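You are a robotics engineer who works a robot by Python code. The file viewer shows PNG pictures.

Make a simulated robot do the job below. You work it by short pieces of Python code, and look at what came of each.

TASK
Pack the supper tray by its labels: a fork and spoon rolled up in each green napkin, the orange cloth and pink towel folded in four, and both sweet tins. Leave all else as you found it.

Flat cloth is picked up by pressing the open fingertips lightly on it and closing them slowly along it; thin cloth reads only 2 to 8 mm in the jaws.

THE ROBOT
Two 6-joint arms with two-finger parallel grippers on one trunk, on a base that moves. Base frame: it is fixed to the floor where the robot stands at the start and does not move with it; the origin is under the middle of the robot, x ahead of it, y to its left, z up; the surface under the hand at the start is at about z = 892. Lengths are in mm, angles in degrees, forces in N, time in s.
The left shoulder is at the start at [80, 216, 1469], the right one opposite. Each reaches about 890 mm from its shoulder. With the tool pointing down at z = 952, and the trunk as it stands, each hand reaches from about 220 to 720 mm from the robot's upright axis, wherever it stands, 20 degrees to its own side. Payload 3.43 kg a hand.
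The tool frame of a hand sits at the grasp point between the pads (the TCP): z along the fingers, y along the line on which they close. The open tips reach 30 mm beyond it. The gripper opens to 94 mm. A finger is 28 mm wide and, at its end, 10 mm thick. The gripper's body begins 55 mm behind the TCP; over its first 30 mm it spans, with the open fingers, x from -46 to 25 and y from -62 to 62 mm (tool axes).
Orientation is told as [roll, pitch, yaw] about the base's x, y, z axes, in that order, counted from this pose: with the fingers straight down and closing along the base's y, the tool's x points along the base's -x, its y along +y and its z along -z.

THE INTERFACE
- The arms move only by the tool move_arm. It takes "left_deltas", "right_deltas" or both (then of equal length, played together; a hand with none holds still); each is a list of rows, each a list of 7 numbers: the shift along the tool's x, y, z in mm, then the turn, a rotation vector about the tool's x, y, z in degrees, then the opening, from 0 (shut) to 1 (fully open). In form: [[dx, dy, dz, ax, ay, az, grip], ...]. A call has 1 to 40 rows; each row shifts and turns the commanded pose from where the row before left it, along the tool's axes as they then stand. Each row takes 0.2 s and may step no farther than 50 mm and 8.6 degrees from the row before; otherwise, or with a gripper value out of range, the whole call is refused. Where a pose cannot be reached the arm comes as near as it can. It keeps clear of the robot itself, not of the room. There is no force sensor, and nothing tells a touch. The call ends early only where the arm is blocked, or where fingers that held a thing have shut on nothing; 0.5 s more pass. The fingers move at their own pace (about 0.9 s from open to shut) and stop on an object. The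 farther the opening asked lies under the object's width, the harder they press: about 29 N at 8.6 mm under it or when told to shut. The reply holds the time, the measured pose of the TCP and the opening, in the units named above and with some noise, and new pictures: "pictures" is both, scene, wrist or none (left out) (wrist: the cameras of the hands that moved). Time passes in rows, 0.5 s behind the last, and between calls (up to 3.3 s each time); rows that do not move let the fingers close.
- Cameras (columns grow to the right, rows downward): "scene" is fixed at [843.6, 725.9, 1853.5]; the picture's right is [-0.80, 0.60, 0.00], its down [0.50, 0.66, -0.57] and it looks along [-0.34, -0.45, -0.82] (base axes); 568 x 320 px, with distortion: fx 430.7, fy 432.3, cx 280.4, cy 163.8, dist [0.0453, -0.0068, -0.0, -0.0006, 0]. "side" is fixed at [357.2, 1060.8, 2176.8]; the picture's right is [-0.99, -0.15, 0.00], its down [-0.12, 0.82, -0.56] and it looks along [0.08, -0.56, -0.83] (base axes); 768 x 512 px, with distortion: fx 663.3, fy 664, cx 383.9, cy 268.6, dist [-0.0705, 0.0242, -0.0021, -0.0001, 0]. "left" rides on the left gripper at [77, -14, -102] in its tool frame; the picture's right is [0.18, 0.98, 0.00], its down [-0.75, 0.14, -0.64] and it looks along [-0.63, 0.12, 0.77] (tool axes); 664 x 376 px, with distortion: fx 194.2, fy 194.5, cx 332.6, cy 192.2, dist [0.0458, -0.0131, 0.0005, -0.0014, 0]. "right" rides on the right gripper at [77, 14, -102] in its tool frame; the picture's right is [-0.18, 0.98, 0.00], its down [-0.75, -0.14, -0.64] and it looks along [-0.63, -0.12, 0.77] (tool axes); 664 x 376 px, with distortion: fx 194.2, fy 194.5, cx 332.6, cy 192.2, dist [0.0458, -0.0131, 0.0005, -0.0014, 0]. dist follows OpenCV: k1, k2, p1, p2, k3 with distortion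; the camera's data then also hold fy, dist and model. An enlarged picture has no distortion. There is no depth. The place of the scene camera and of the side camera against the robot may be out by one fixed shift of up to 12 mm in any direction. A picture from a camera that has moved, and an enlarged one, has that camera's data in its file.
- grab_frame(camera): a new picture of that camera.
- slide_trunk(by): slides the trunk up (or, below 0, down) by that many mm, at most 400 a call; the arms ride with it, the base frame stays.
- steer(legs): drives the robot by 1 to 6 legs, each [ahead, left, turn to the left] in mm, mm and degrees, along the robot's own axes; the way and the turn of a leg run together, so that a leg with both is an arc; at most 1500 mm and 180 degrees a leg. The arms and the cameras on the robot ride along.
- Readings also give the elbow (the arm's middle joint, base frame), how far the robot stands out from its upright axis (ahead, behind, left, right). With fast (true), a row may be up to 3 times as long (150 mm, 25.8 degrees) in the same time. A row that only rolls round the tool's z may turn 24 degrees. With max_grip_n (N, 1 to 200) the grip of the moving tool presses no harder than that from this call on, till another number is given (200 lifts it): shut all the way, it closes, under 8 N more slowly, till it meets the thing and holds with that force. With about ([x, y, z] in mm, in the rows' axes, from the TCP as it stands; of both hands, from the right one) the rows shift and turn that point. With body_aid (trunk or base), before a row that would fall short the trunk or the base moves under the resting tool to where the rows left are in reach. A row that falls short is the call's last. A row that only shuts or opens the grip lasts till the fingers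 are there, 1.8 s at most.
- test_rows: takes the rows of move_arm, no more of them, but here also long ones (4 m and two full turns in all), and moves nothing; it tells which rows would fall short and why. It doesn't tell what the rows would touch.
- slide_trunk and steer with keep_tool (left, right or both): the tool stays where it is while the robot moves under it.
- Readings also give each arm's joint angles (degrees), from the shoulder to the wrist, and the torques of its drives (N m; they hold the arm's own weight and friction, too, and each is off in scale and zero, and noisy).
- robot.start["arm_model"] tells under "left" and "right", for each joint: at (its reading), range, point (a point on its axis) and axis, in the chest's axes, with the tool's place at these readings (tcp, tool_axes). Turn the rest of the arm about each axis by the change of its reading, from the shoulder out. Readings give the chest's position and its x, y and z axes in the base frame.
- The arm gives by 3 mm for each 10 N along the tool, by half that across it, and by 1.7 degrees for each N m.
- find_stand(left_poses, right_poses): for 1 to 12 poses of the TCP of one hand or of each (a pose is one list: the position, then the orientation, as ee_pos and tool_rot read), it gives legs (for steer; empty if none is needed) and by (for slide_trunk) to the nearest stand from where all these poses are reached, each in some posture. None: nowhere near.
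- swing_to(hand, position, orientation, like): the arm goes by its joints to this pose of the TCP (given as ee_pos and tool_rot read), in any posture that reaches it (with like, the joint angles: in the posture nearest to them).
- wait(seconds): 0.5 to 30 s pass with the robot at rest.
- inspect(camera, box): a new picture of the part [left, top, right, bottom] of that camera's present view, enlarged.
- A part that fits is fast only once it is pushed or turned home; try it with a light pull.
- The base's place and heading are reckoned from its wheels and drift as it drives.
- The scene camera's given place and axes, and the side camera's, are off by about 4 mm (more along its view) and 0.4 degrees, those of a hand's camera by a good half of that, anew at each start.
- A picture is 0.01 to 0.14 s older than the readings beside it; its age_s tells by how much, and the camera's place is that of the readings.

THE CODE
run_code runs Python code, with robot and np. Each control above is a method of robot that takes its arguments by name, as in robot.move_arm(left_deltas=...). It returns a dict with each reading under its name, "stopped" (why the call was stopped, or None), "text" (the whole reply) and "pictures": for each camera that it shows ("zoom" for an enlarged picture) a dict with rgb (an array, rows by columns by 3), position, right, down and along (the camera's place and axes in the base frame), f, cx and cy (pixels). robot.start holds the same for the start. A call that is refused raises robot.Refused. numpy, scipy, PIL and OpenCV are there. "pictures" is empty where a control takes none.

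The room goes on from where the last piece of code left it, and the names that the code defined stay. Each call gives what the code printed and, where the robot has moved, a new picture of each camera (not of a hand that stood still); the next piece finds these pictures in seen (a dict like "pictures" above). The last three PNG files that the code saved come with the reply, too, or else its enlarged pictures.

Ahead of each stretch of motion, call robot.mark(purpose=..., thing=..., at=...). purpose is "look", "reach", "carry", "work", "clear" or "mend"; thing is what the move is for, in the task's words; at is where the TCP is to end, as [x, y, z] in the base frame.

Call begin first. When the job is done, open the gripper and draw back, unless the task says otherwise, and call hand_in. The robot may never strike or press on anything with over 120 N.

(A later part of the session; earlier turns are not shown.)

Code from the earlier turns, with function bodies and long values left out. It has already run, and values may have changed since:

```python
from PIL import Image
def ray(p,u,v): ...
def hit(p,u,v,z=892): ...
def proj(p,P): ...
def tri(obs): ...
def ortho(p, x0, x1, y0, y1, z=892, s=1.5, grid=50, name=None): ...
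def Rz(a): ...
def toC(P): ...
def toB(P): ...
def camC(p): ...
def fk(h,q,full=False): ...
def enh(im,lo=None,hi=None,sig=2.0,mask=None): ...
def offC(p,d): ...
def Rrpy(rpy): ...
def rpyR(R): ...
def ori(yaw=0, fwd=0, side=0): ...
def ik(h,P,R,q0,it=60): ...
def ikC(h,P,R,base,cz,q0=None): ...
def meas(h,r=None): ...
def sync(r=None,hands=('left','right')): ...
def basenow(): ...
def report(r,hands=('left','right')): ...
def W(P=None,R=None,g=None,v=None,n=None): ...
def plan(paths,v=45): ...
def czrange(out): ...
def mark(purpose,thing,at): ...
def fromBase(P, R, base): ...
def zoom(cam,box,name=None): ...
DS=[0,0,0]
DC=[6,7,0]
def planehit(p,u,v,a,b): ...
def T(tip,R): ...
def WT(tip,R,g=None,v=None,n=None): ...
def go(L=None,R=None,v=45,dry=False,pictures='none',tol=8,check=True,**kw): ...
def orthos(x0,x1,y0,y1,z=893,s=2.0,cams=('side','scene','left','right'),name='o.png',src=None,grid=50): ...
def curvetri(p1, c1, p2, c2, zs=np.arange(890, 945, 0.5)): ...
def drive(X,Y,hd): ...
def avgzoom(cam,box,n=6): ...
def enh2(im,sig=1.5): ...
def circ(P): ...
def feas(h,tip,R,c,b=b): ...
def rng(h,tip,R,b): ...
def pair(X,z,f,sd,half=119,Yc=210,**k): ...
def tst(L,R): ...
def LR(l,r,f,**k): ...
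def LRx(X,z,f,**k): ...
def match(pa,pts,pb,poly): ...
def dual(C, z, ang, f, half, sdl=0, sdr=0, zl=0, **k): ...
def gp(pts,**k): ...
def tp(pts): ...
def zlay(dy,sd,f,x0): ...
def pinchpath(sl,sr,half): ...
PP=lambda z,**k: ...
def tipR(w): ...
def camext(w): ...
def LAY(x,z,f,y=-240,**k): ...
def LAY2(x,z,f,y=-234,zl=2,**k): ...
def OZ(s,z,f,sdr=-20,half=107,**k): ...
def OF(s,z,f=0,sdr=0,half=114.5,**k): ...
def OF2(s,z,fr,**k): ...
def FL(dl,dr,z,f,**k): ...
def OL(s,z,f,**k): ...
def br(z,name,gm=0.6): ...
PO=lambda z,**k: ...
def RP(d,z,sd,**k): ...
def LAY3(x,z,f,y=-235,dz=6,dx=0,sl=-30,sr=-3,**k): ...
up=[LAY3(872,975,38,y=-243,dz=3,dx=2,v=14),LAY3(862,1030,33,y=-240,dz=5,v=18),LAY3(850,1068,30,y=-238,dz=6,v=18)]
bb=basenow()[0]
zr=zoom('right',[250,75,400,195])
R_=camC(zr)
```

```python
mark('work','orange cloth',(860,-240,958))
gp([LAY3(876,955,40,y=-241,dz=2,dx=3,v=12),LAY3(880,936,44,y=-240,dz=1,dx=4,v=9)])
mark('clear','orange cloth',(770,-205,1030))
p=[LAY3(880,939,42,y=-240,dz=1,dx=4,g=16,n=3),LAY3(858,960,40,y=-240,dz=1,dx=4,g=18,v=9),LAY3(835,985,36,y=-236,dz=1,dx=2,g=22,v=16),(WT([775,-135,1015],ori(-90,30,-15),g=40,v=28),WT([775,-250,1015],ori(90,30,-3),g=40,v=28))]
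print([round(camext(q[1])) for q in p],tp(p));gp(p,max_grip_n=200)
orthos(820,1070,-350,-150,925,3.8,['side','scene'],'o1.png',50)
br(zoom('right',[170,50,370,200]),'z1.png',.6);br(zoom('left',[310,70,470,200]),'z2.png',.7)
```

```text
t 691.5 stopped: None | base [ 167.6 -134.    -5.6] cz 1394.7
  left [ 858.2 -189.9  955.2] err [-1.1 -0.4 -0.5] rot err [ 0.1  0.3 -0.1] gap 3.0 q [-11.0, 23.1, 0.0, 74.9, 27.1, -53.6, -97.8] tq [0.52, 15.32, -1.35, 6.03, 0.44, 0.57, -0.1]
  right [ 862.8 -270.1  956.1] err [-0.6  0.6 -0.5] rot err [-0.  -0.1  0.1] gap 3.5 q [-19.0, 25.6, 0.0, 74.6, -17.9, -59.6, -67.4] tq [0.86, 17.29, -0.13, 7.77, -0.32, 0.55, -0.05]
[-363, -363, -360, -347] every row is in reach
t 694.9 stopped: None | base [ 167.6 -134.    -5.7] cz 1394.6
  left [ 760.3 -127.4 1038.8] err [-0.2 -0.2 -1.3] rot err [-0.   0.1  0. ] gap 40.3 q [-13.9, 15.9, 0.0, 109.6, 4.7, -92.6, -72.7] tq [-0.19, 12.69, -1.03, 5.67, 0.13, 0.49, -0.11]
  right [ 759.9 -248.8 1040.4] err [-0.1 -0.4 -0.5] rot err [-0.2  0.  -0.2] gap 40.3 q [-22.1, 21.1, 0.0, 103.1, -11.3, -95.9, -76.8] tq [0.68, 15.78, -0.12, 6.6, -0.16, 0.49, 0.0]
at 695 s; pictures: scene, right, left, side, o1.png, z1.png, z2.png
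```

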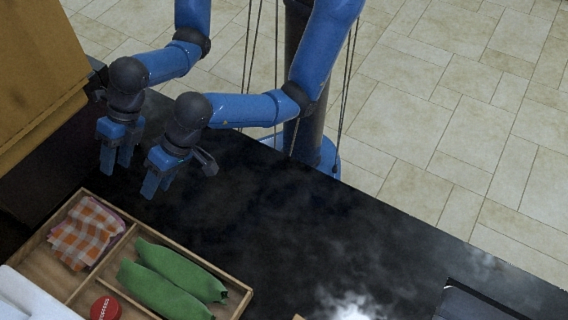

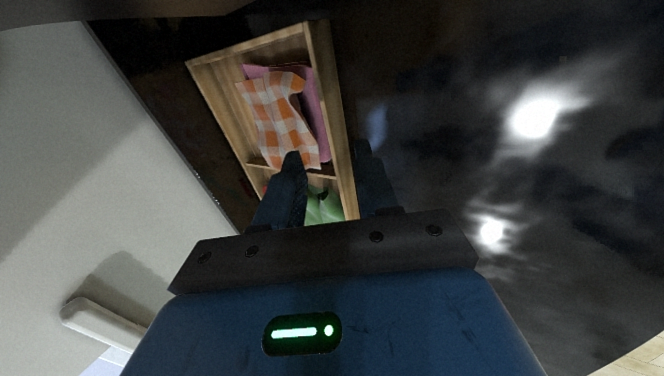

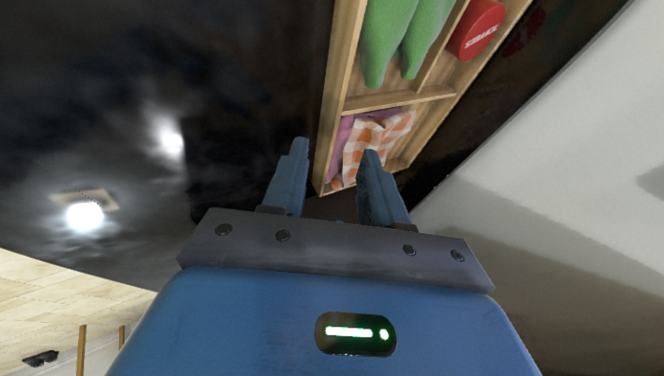

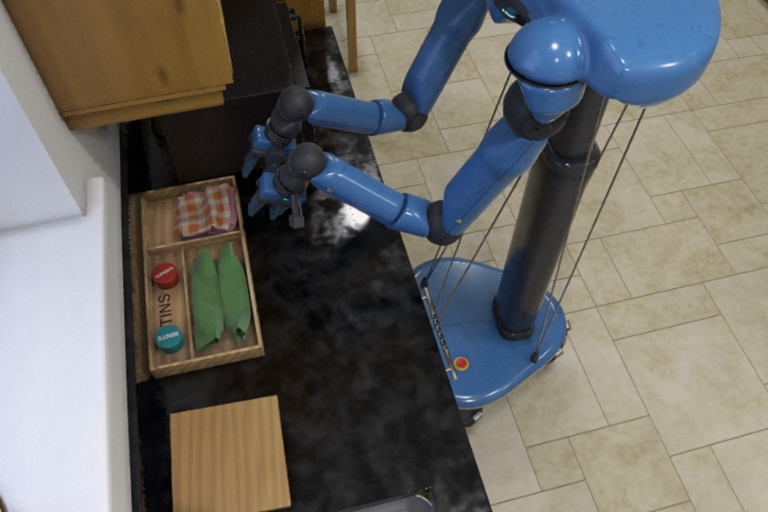

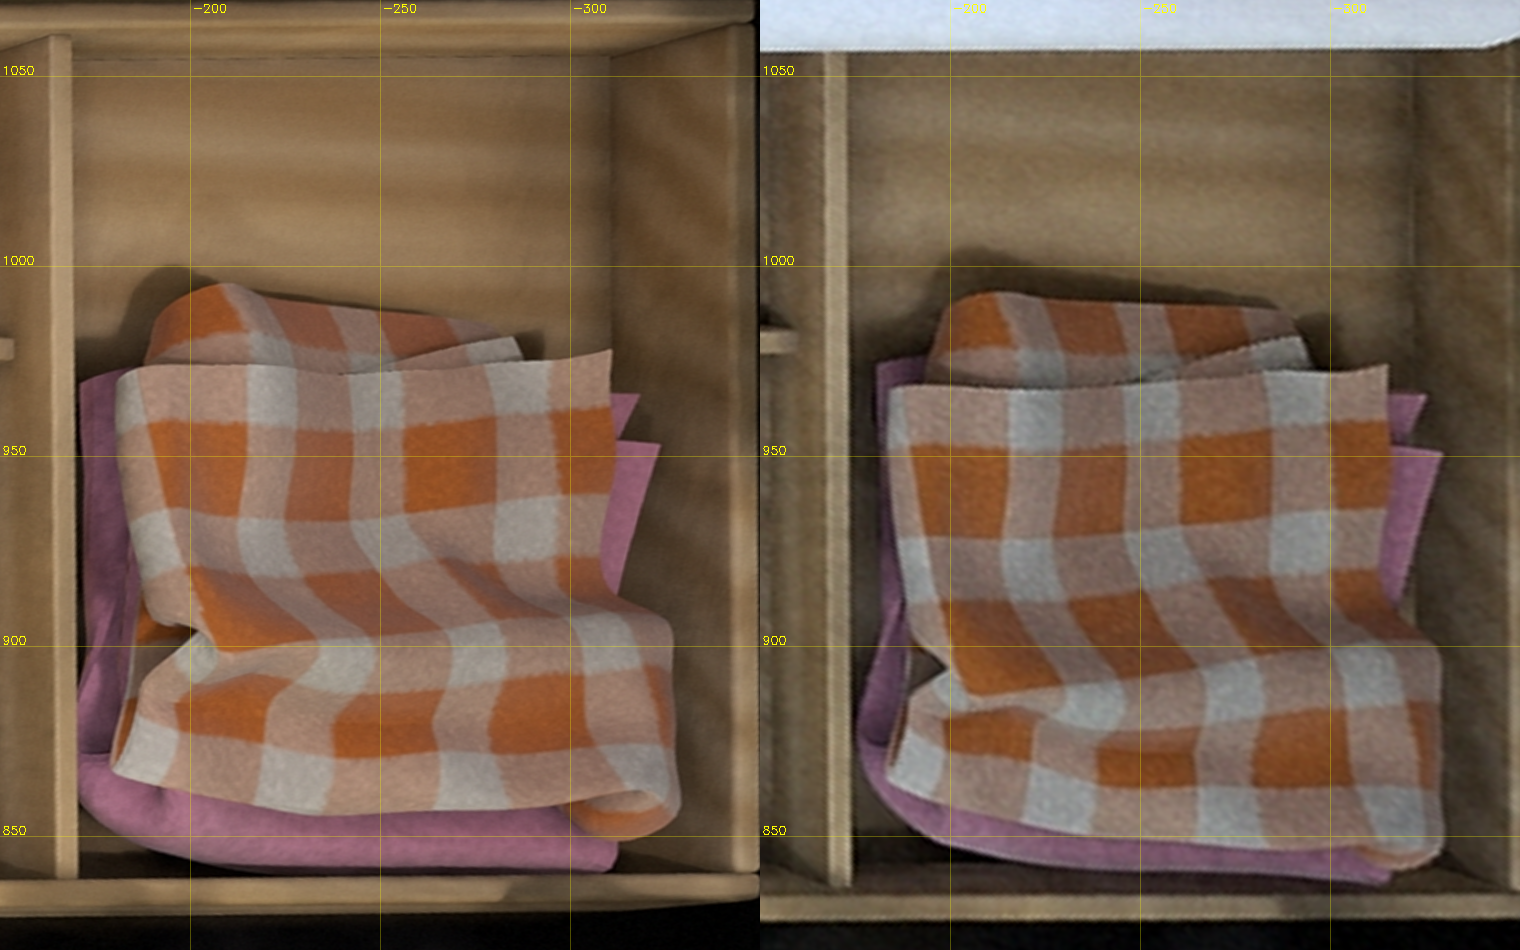

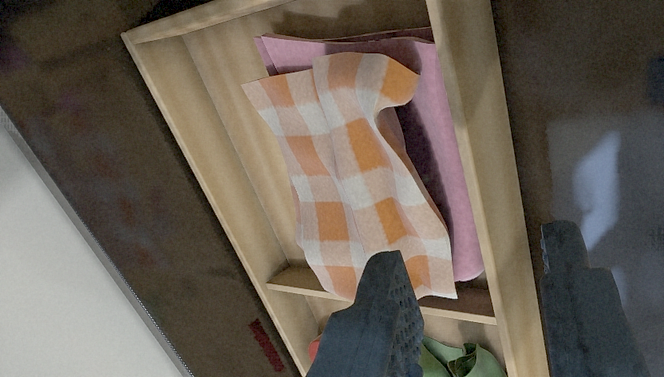

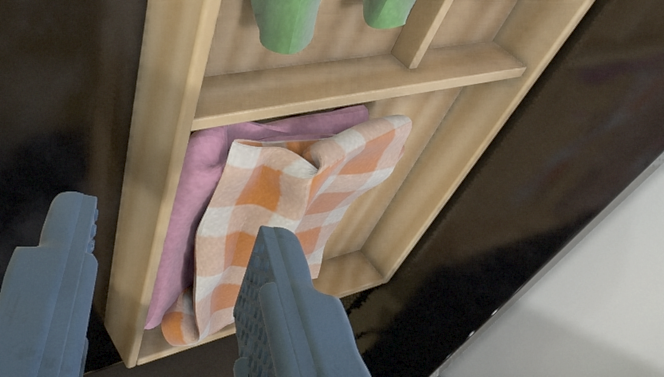

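```python
za=offC(zoom('side',[168,172,243,247],'z1.png'),DS);zb=offC(zoom('scene',[40,188,130,278],'z2.png'),DC);zr=camC(zoom('right',[220,50,330,180]));br(zr,'z3.png',.6)
```

```text
at 695 s; pictures: z1.png, z2.png, z3.png
```

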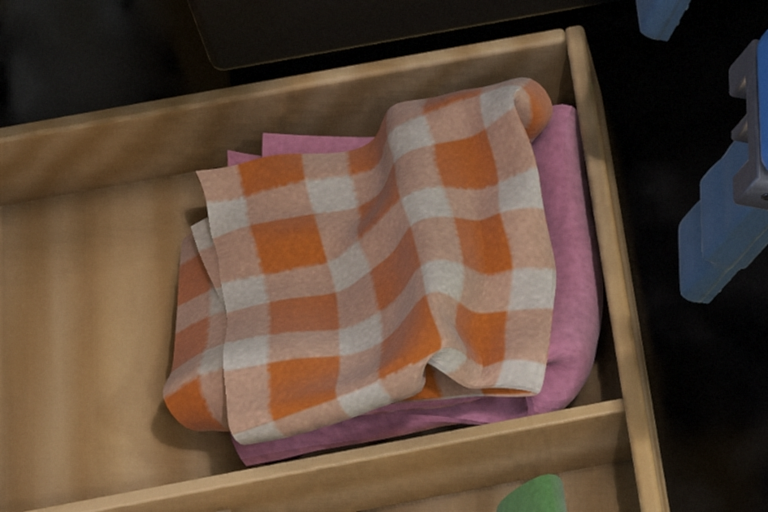

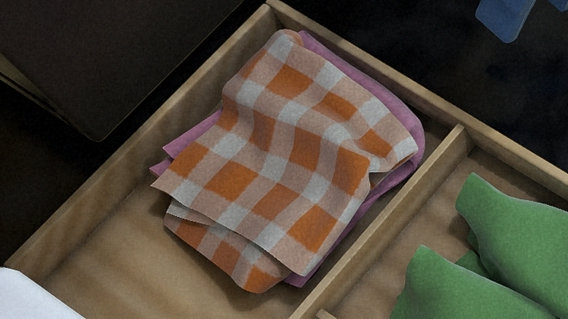

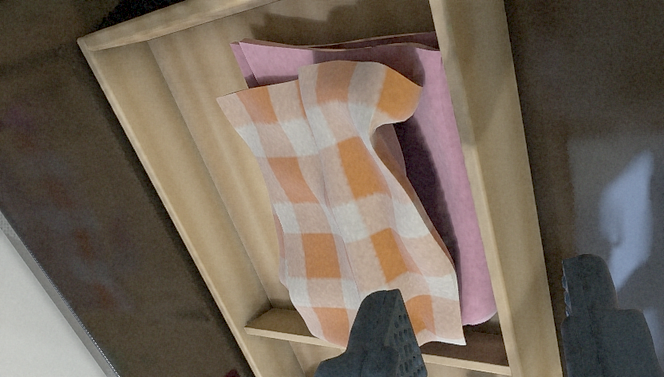

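```python
for nm,a,b_ in [('top corner',(196,171),(216,96)),('pink top corner',(263,134),(240,43)),('pink low corner',(228,152),(231,44)),('centre corner',(540,393),(465,345)),('hump white 1',(412,135),(311,122)),('hump white 2',(427,203),(338,216)),('ridge white',(497,105),(362,128)),('ridge white 2',(518,190),(395,205))]:
    print(nm,tri([(za,*a),(zr,*b_)]))
```

```text
top corner (array([ 976.1, -305.1,  929.1]), [1.7, 1.7])
pink top corner (array([ 952.3, -323.1,  922.9]), [1.7, 1.7])
pink low corner (array([ 966.7, -323.5,  916.5]), [1.6, 1.6])
centre corner (array([ 865.3, -177.9,  925.7]), [1.4, 1.4])
hump white 1 (array([ 897.2, -291.1,  945.4]), [0.0, 0.0])
hump white 2 (array([ 894.5, -254. ,  950.2]), [0.5, 0.5])
ridge white (array([ 864. , -289.2,  953.6]), [1.5, 1.5])
ridge white 2 (array([ 863.3, -256.9,  945.8]), [1.0, 1.0])
at 695 s; pictures: none, as the robot has not moved
```

```python
for f in (6,9,12,15):
    Rp=[WT([850,-255,995],ori(25,f+8),g=58),WT([881,-258,968],ori(0,f),g=58),WT([881,-258,925],ori(0,f),g=58,v=12)]
    Lp=[WT([740,-90,1025],ori(-90,30,-12),g=45),WT([700,-50,1035],ori(-90,30,-8),g=50),WT([660,-10,1045],ori(-90,30,-4),g=55)]
    print(f,tst(Lp,Rp)[:140])
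```

```text
6 every row is in reach
9 every row is in reach
12 every row is in reach
15 every row is in reach
at 695 s; pictures: scene, side
```

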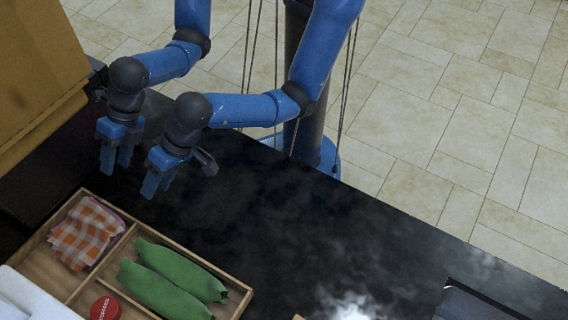

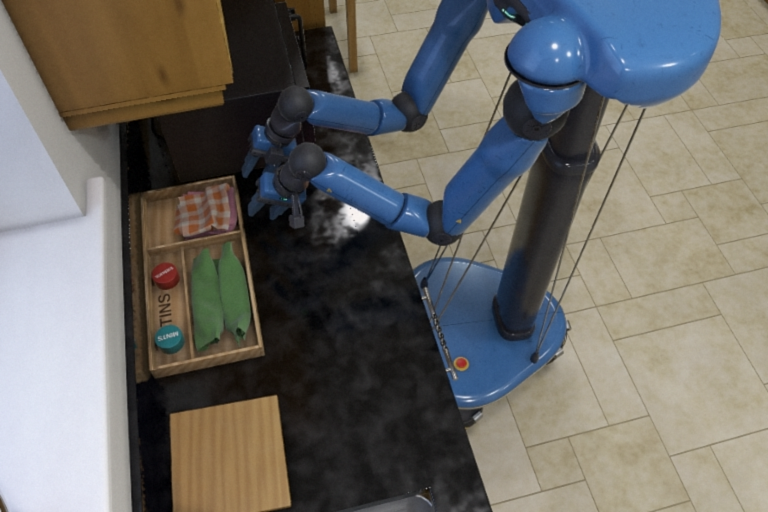

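```python
f=6
Rp=[WT([850,-255,995],ori(25,f+8),g=58),WT([882,-258,968],ori(0,f),g=58),WT([882,-258,925],ori(0,f),g=58,v=11),W(n=3)]
Lp=[WT([740,-90,1025],ori(-90,30,-12),g=45),WT([700,-50,1035],ori(-90,30,-8),g=50),WT([660,-10,1045],ori(-90,30,-4),g=55),W(n=3)]
mark('work','orange cloth',(879,-258,955))
go(Lp,Rp)
br(zoom('right',[180,80,480,230]),'z1.png',.7);zs=zoom('side',[168,172,258,247],'z2.png')
```

```text
t 699.0 stopped: None | base [ 167.6 -134.    -5.6] cz 1394.6
  left [ 644.6   -7.9 1069.5] err [-0.5 -0.  -1.4] rot err [-0.1  0.1  0.1] gap 55.0 q [-6.6, 0.7, 0.0, 138.0, -2.3, -108.6, -79.8] tq [-0.29, 7.21, -1.3, 5.19, 0.06, 0.51, -0.07]
  right [ 878.4 -257.8  954.8] err [-0.5  0.2 -0. ] rot err [-0.1  0.2 -0.1] gap 57.4 q [-15.3, 59.7, 0.0, 21.5, -1.1, -75.5, 9.7] tq [0.35, 23.21, -0.18, 6.76, -0.03, 0.03, 0.0]
at 699 s; pictures: scene, right, left, side, z1.png, z2.png
```

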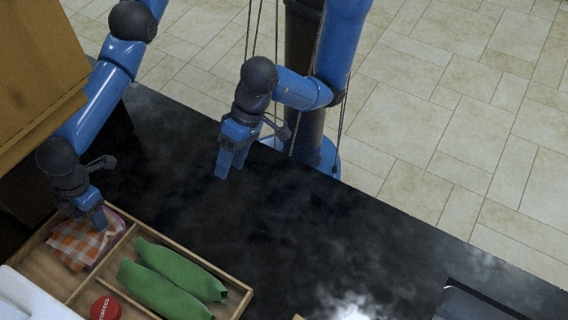

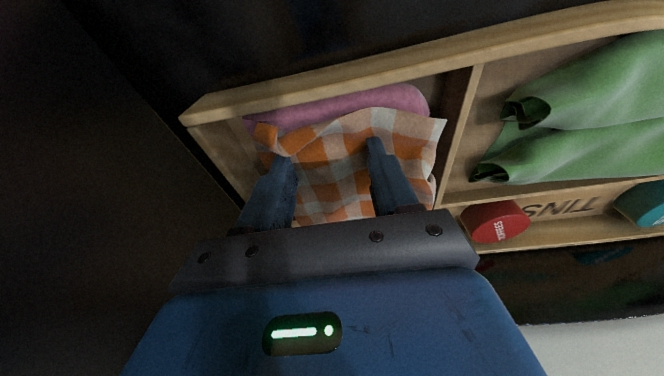

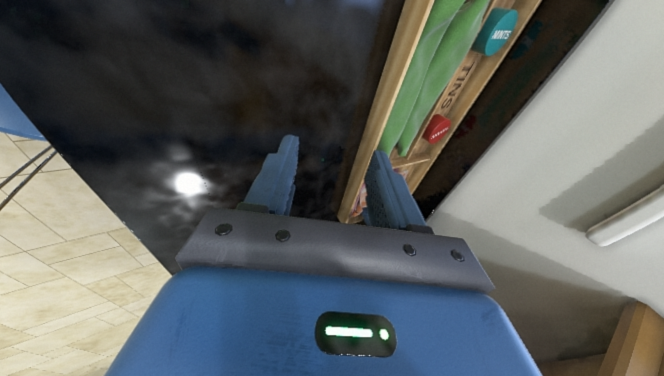

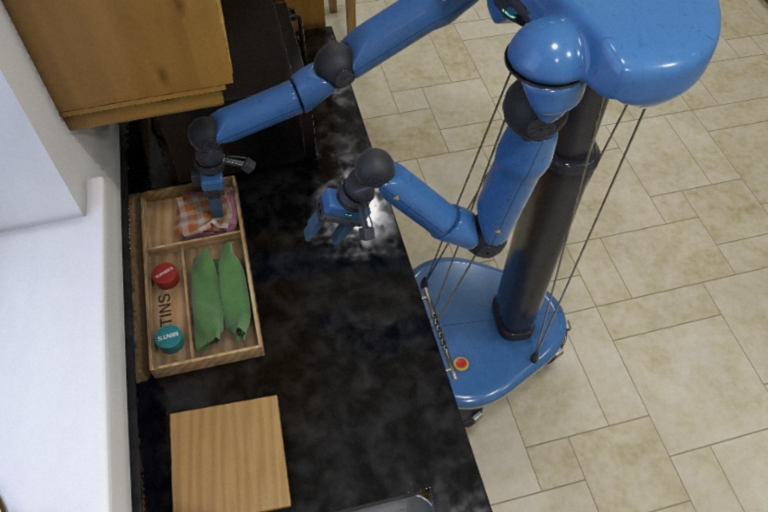

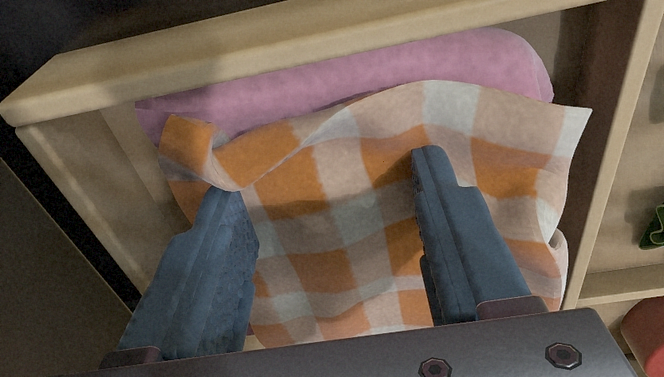

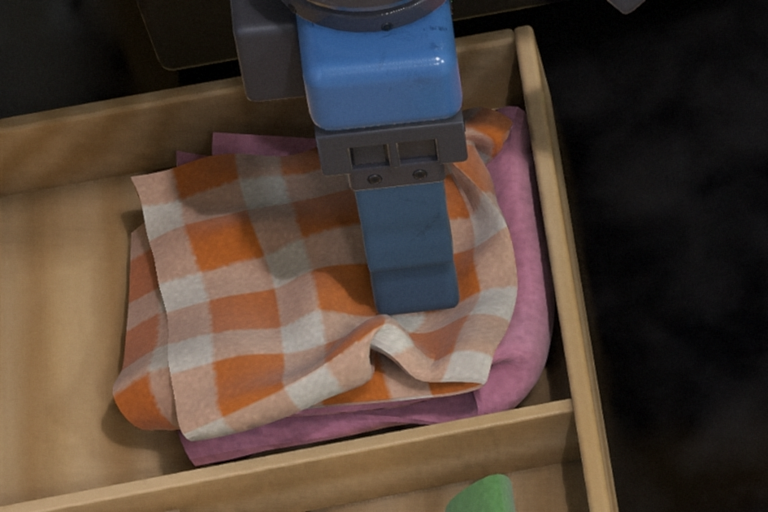

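```python
go(None,[WT([882,-258,918],ori(0,6),g=58,v=5),W(n=3)])
mark('clear','orange cloth',(690,-225,1065))
go(None,[WT([880,-258,975],ori(0,8),g=58,v=18),WT([810,-245,1020],ori(15,20),g=62,v=30),WT([705,-225,1040],ori(35,30),g=70,v=35)])
orthos(820,1070,-350,-150,925,3.8,['side','scene'],'o1.png',50)
za=offC(zoom('side',[168,172,243,247],'z1.png'),DS);zb=offC(zoom('scene',[40,188,130,278],'z2.png'),DC)
```

```text
t 700.1 stopped: None | base [ 167.6 -134.    -5.6] cz 1394.7
  right [ 878.2 -258.   949.7] err [-0.7  0.   1.9] rot err [-0.1  0.1 -0.1] gap 57.3 q [-15.3, 62.1, 0.0, 15.4, -1.1, -71.8, 9.8] tq [0.59, 20.91, -0.23, 5.2, -0.07, 0.05, -0.01]
t 703.0 stopped: None | base [ 167.6 -134.    -5.6] cz 1394.6
  right [ 690.  -225.3 1065. ] err [ 0.  -0.3 -1. ] rot err [-0.1  0.   0.2] gap 70.6 q [-26.7, 14.7, 0.0, 118.2, -10.5, -104.4, -19.7] tq [0.63, 13.25, -0.15, 6.23, -0.1, 0.41, 0.04]
at 703 s; pictures: scene, right, side, o1.png, z1.png, z2.png
```

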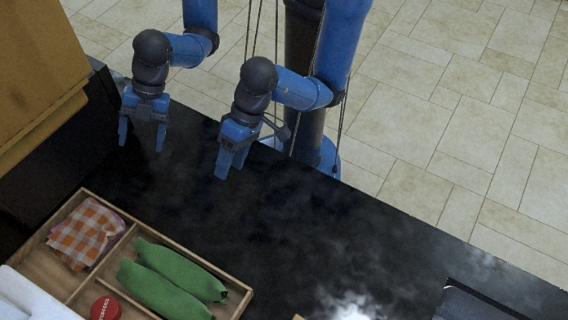

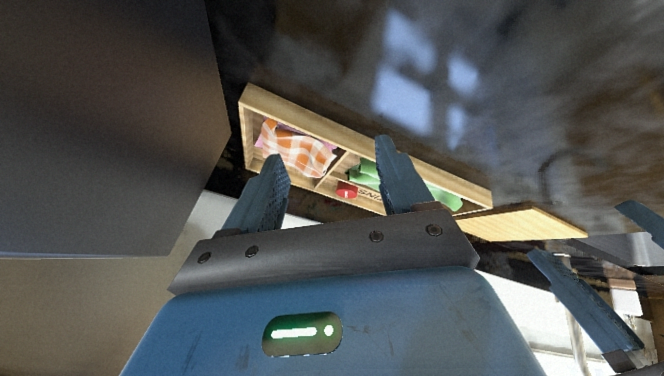

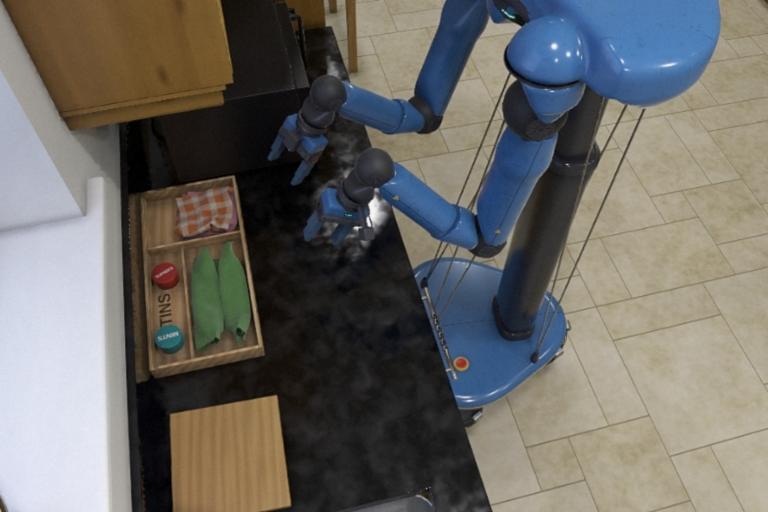

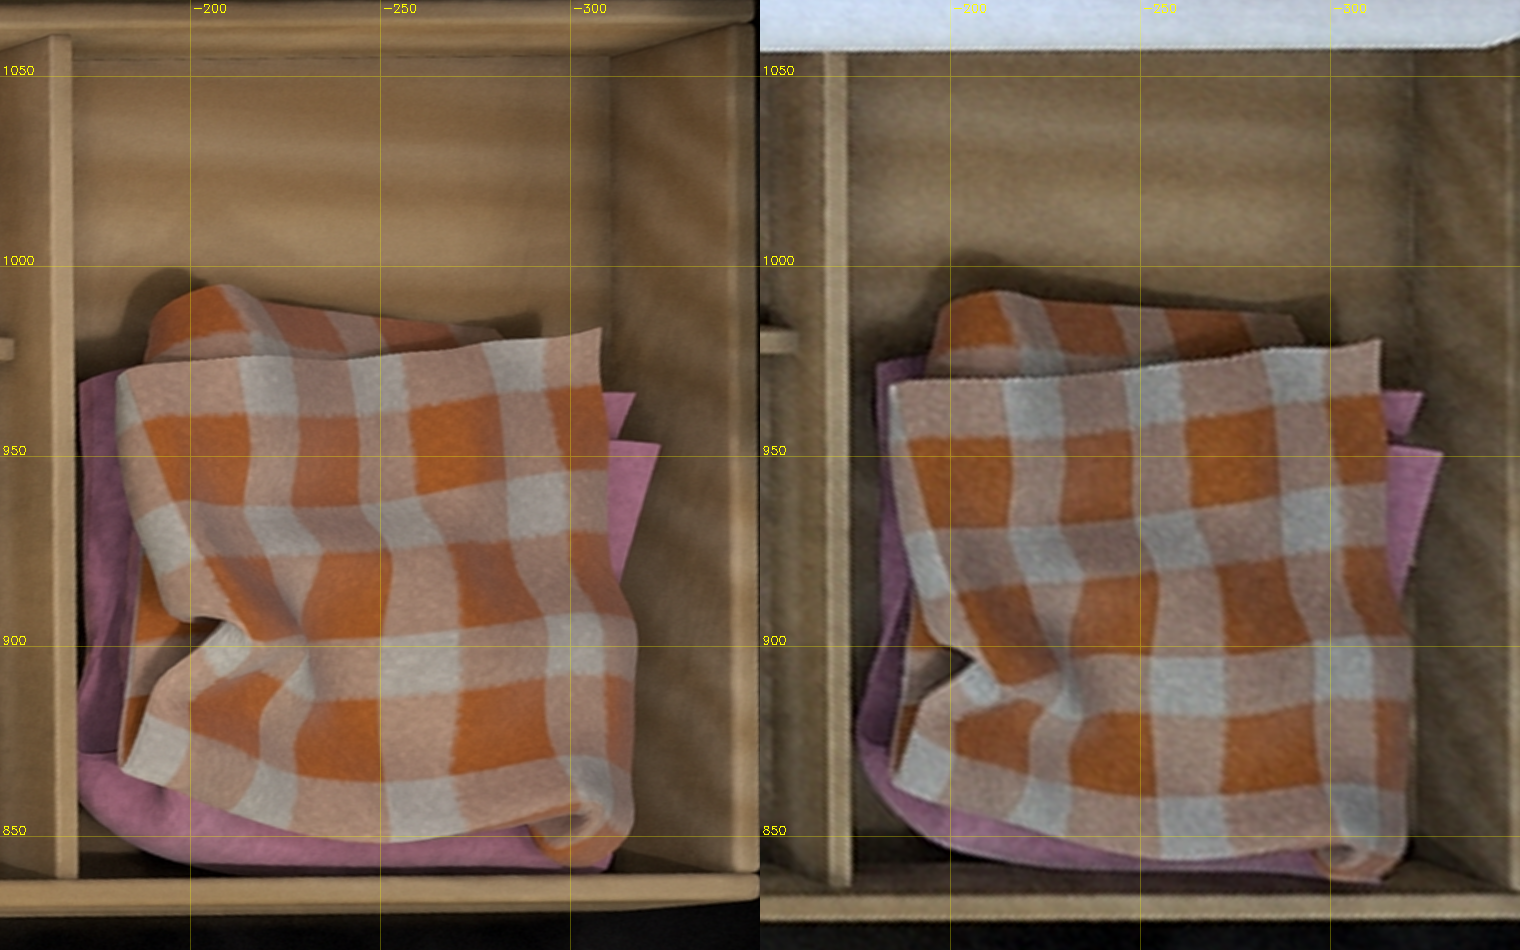

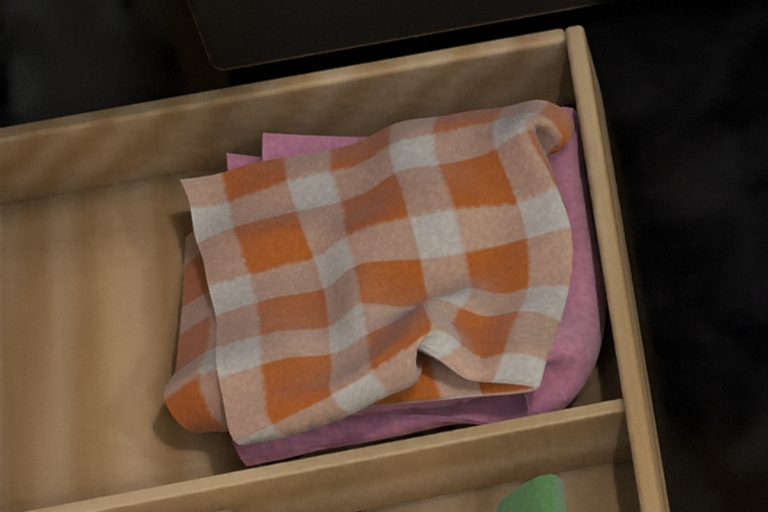

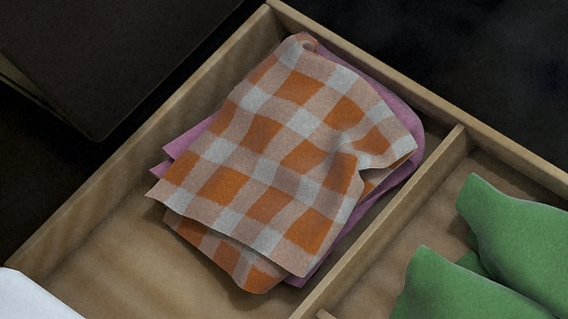

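```python
zoom('side',[125,165,305,390],'z1.png')
s0=robot.start['pictures'];now={c:robot.grab_frame(camera=c)['pictures'][c]['rgb'] for c in('side','scene')}
Image.fromarray(np.hstack([s0['side']['rgb'],now['side']])).save('c1.png')
Image.fromarray(np.hstack([s0['scene']['rgb'],now['scene']])).save('c2.png')
```

```text
at 703 s; pictures: z1.png, c1.png, c2.png
```

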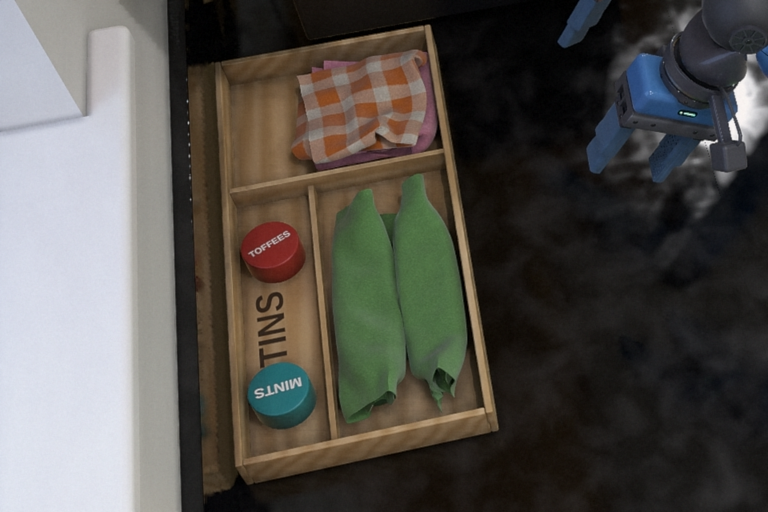

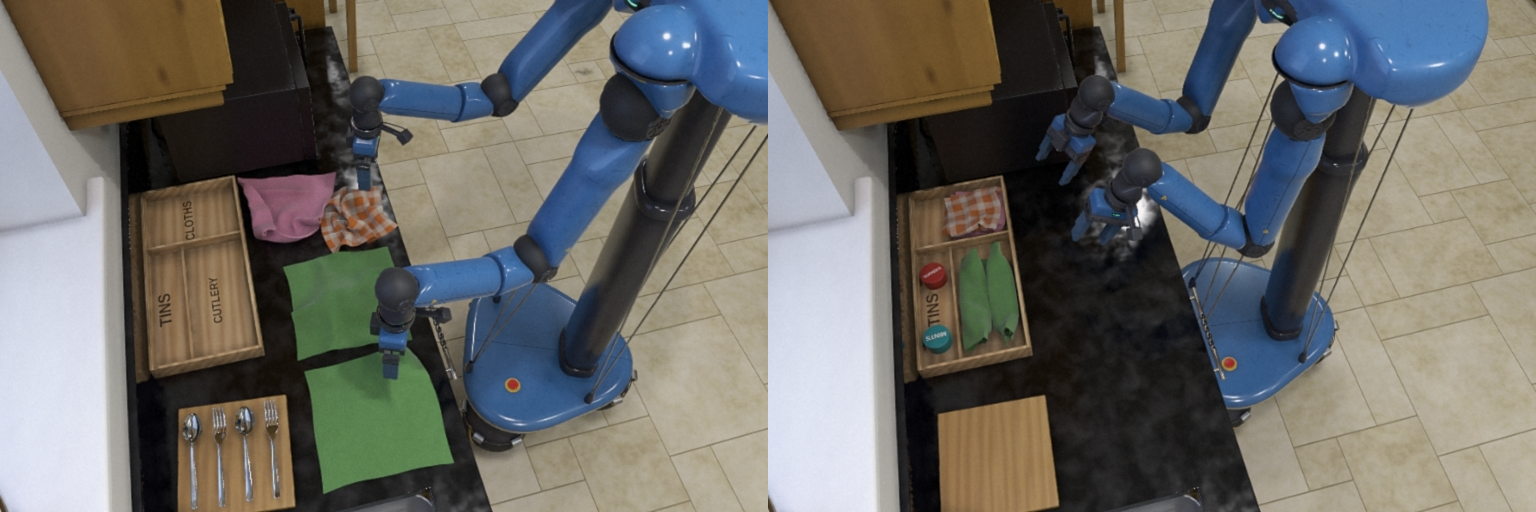

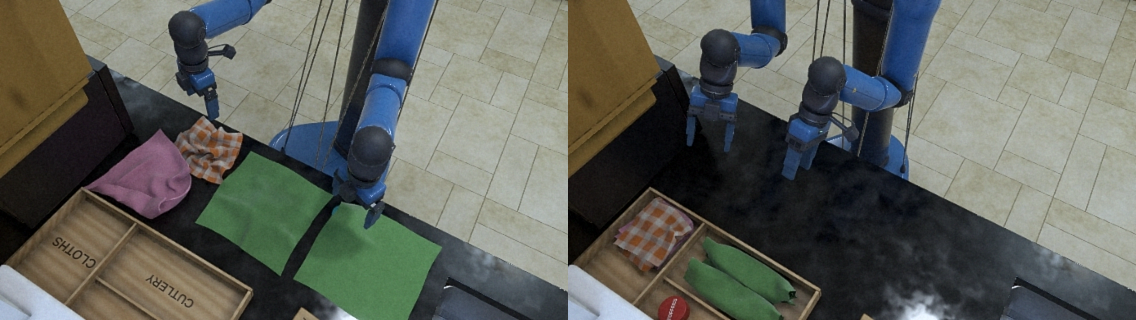

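Request:
hand_in()

```text
Handed in.
```

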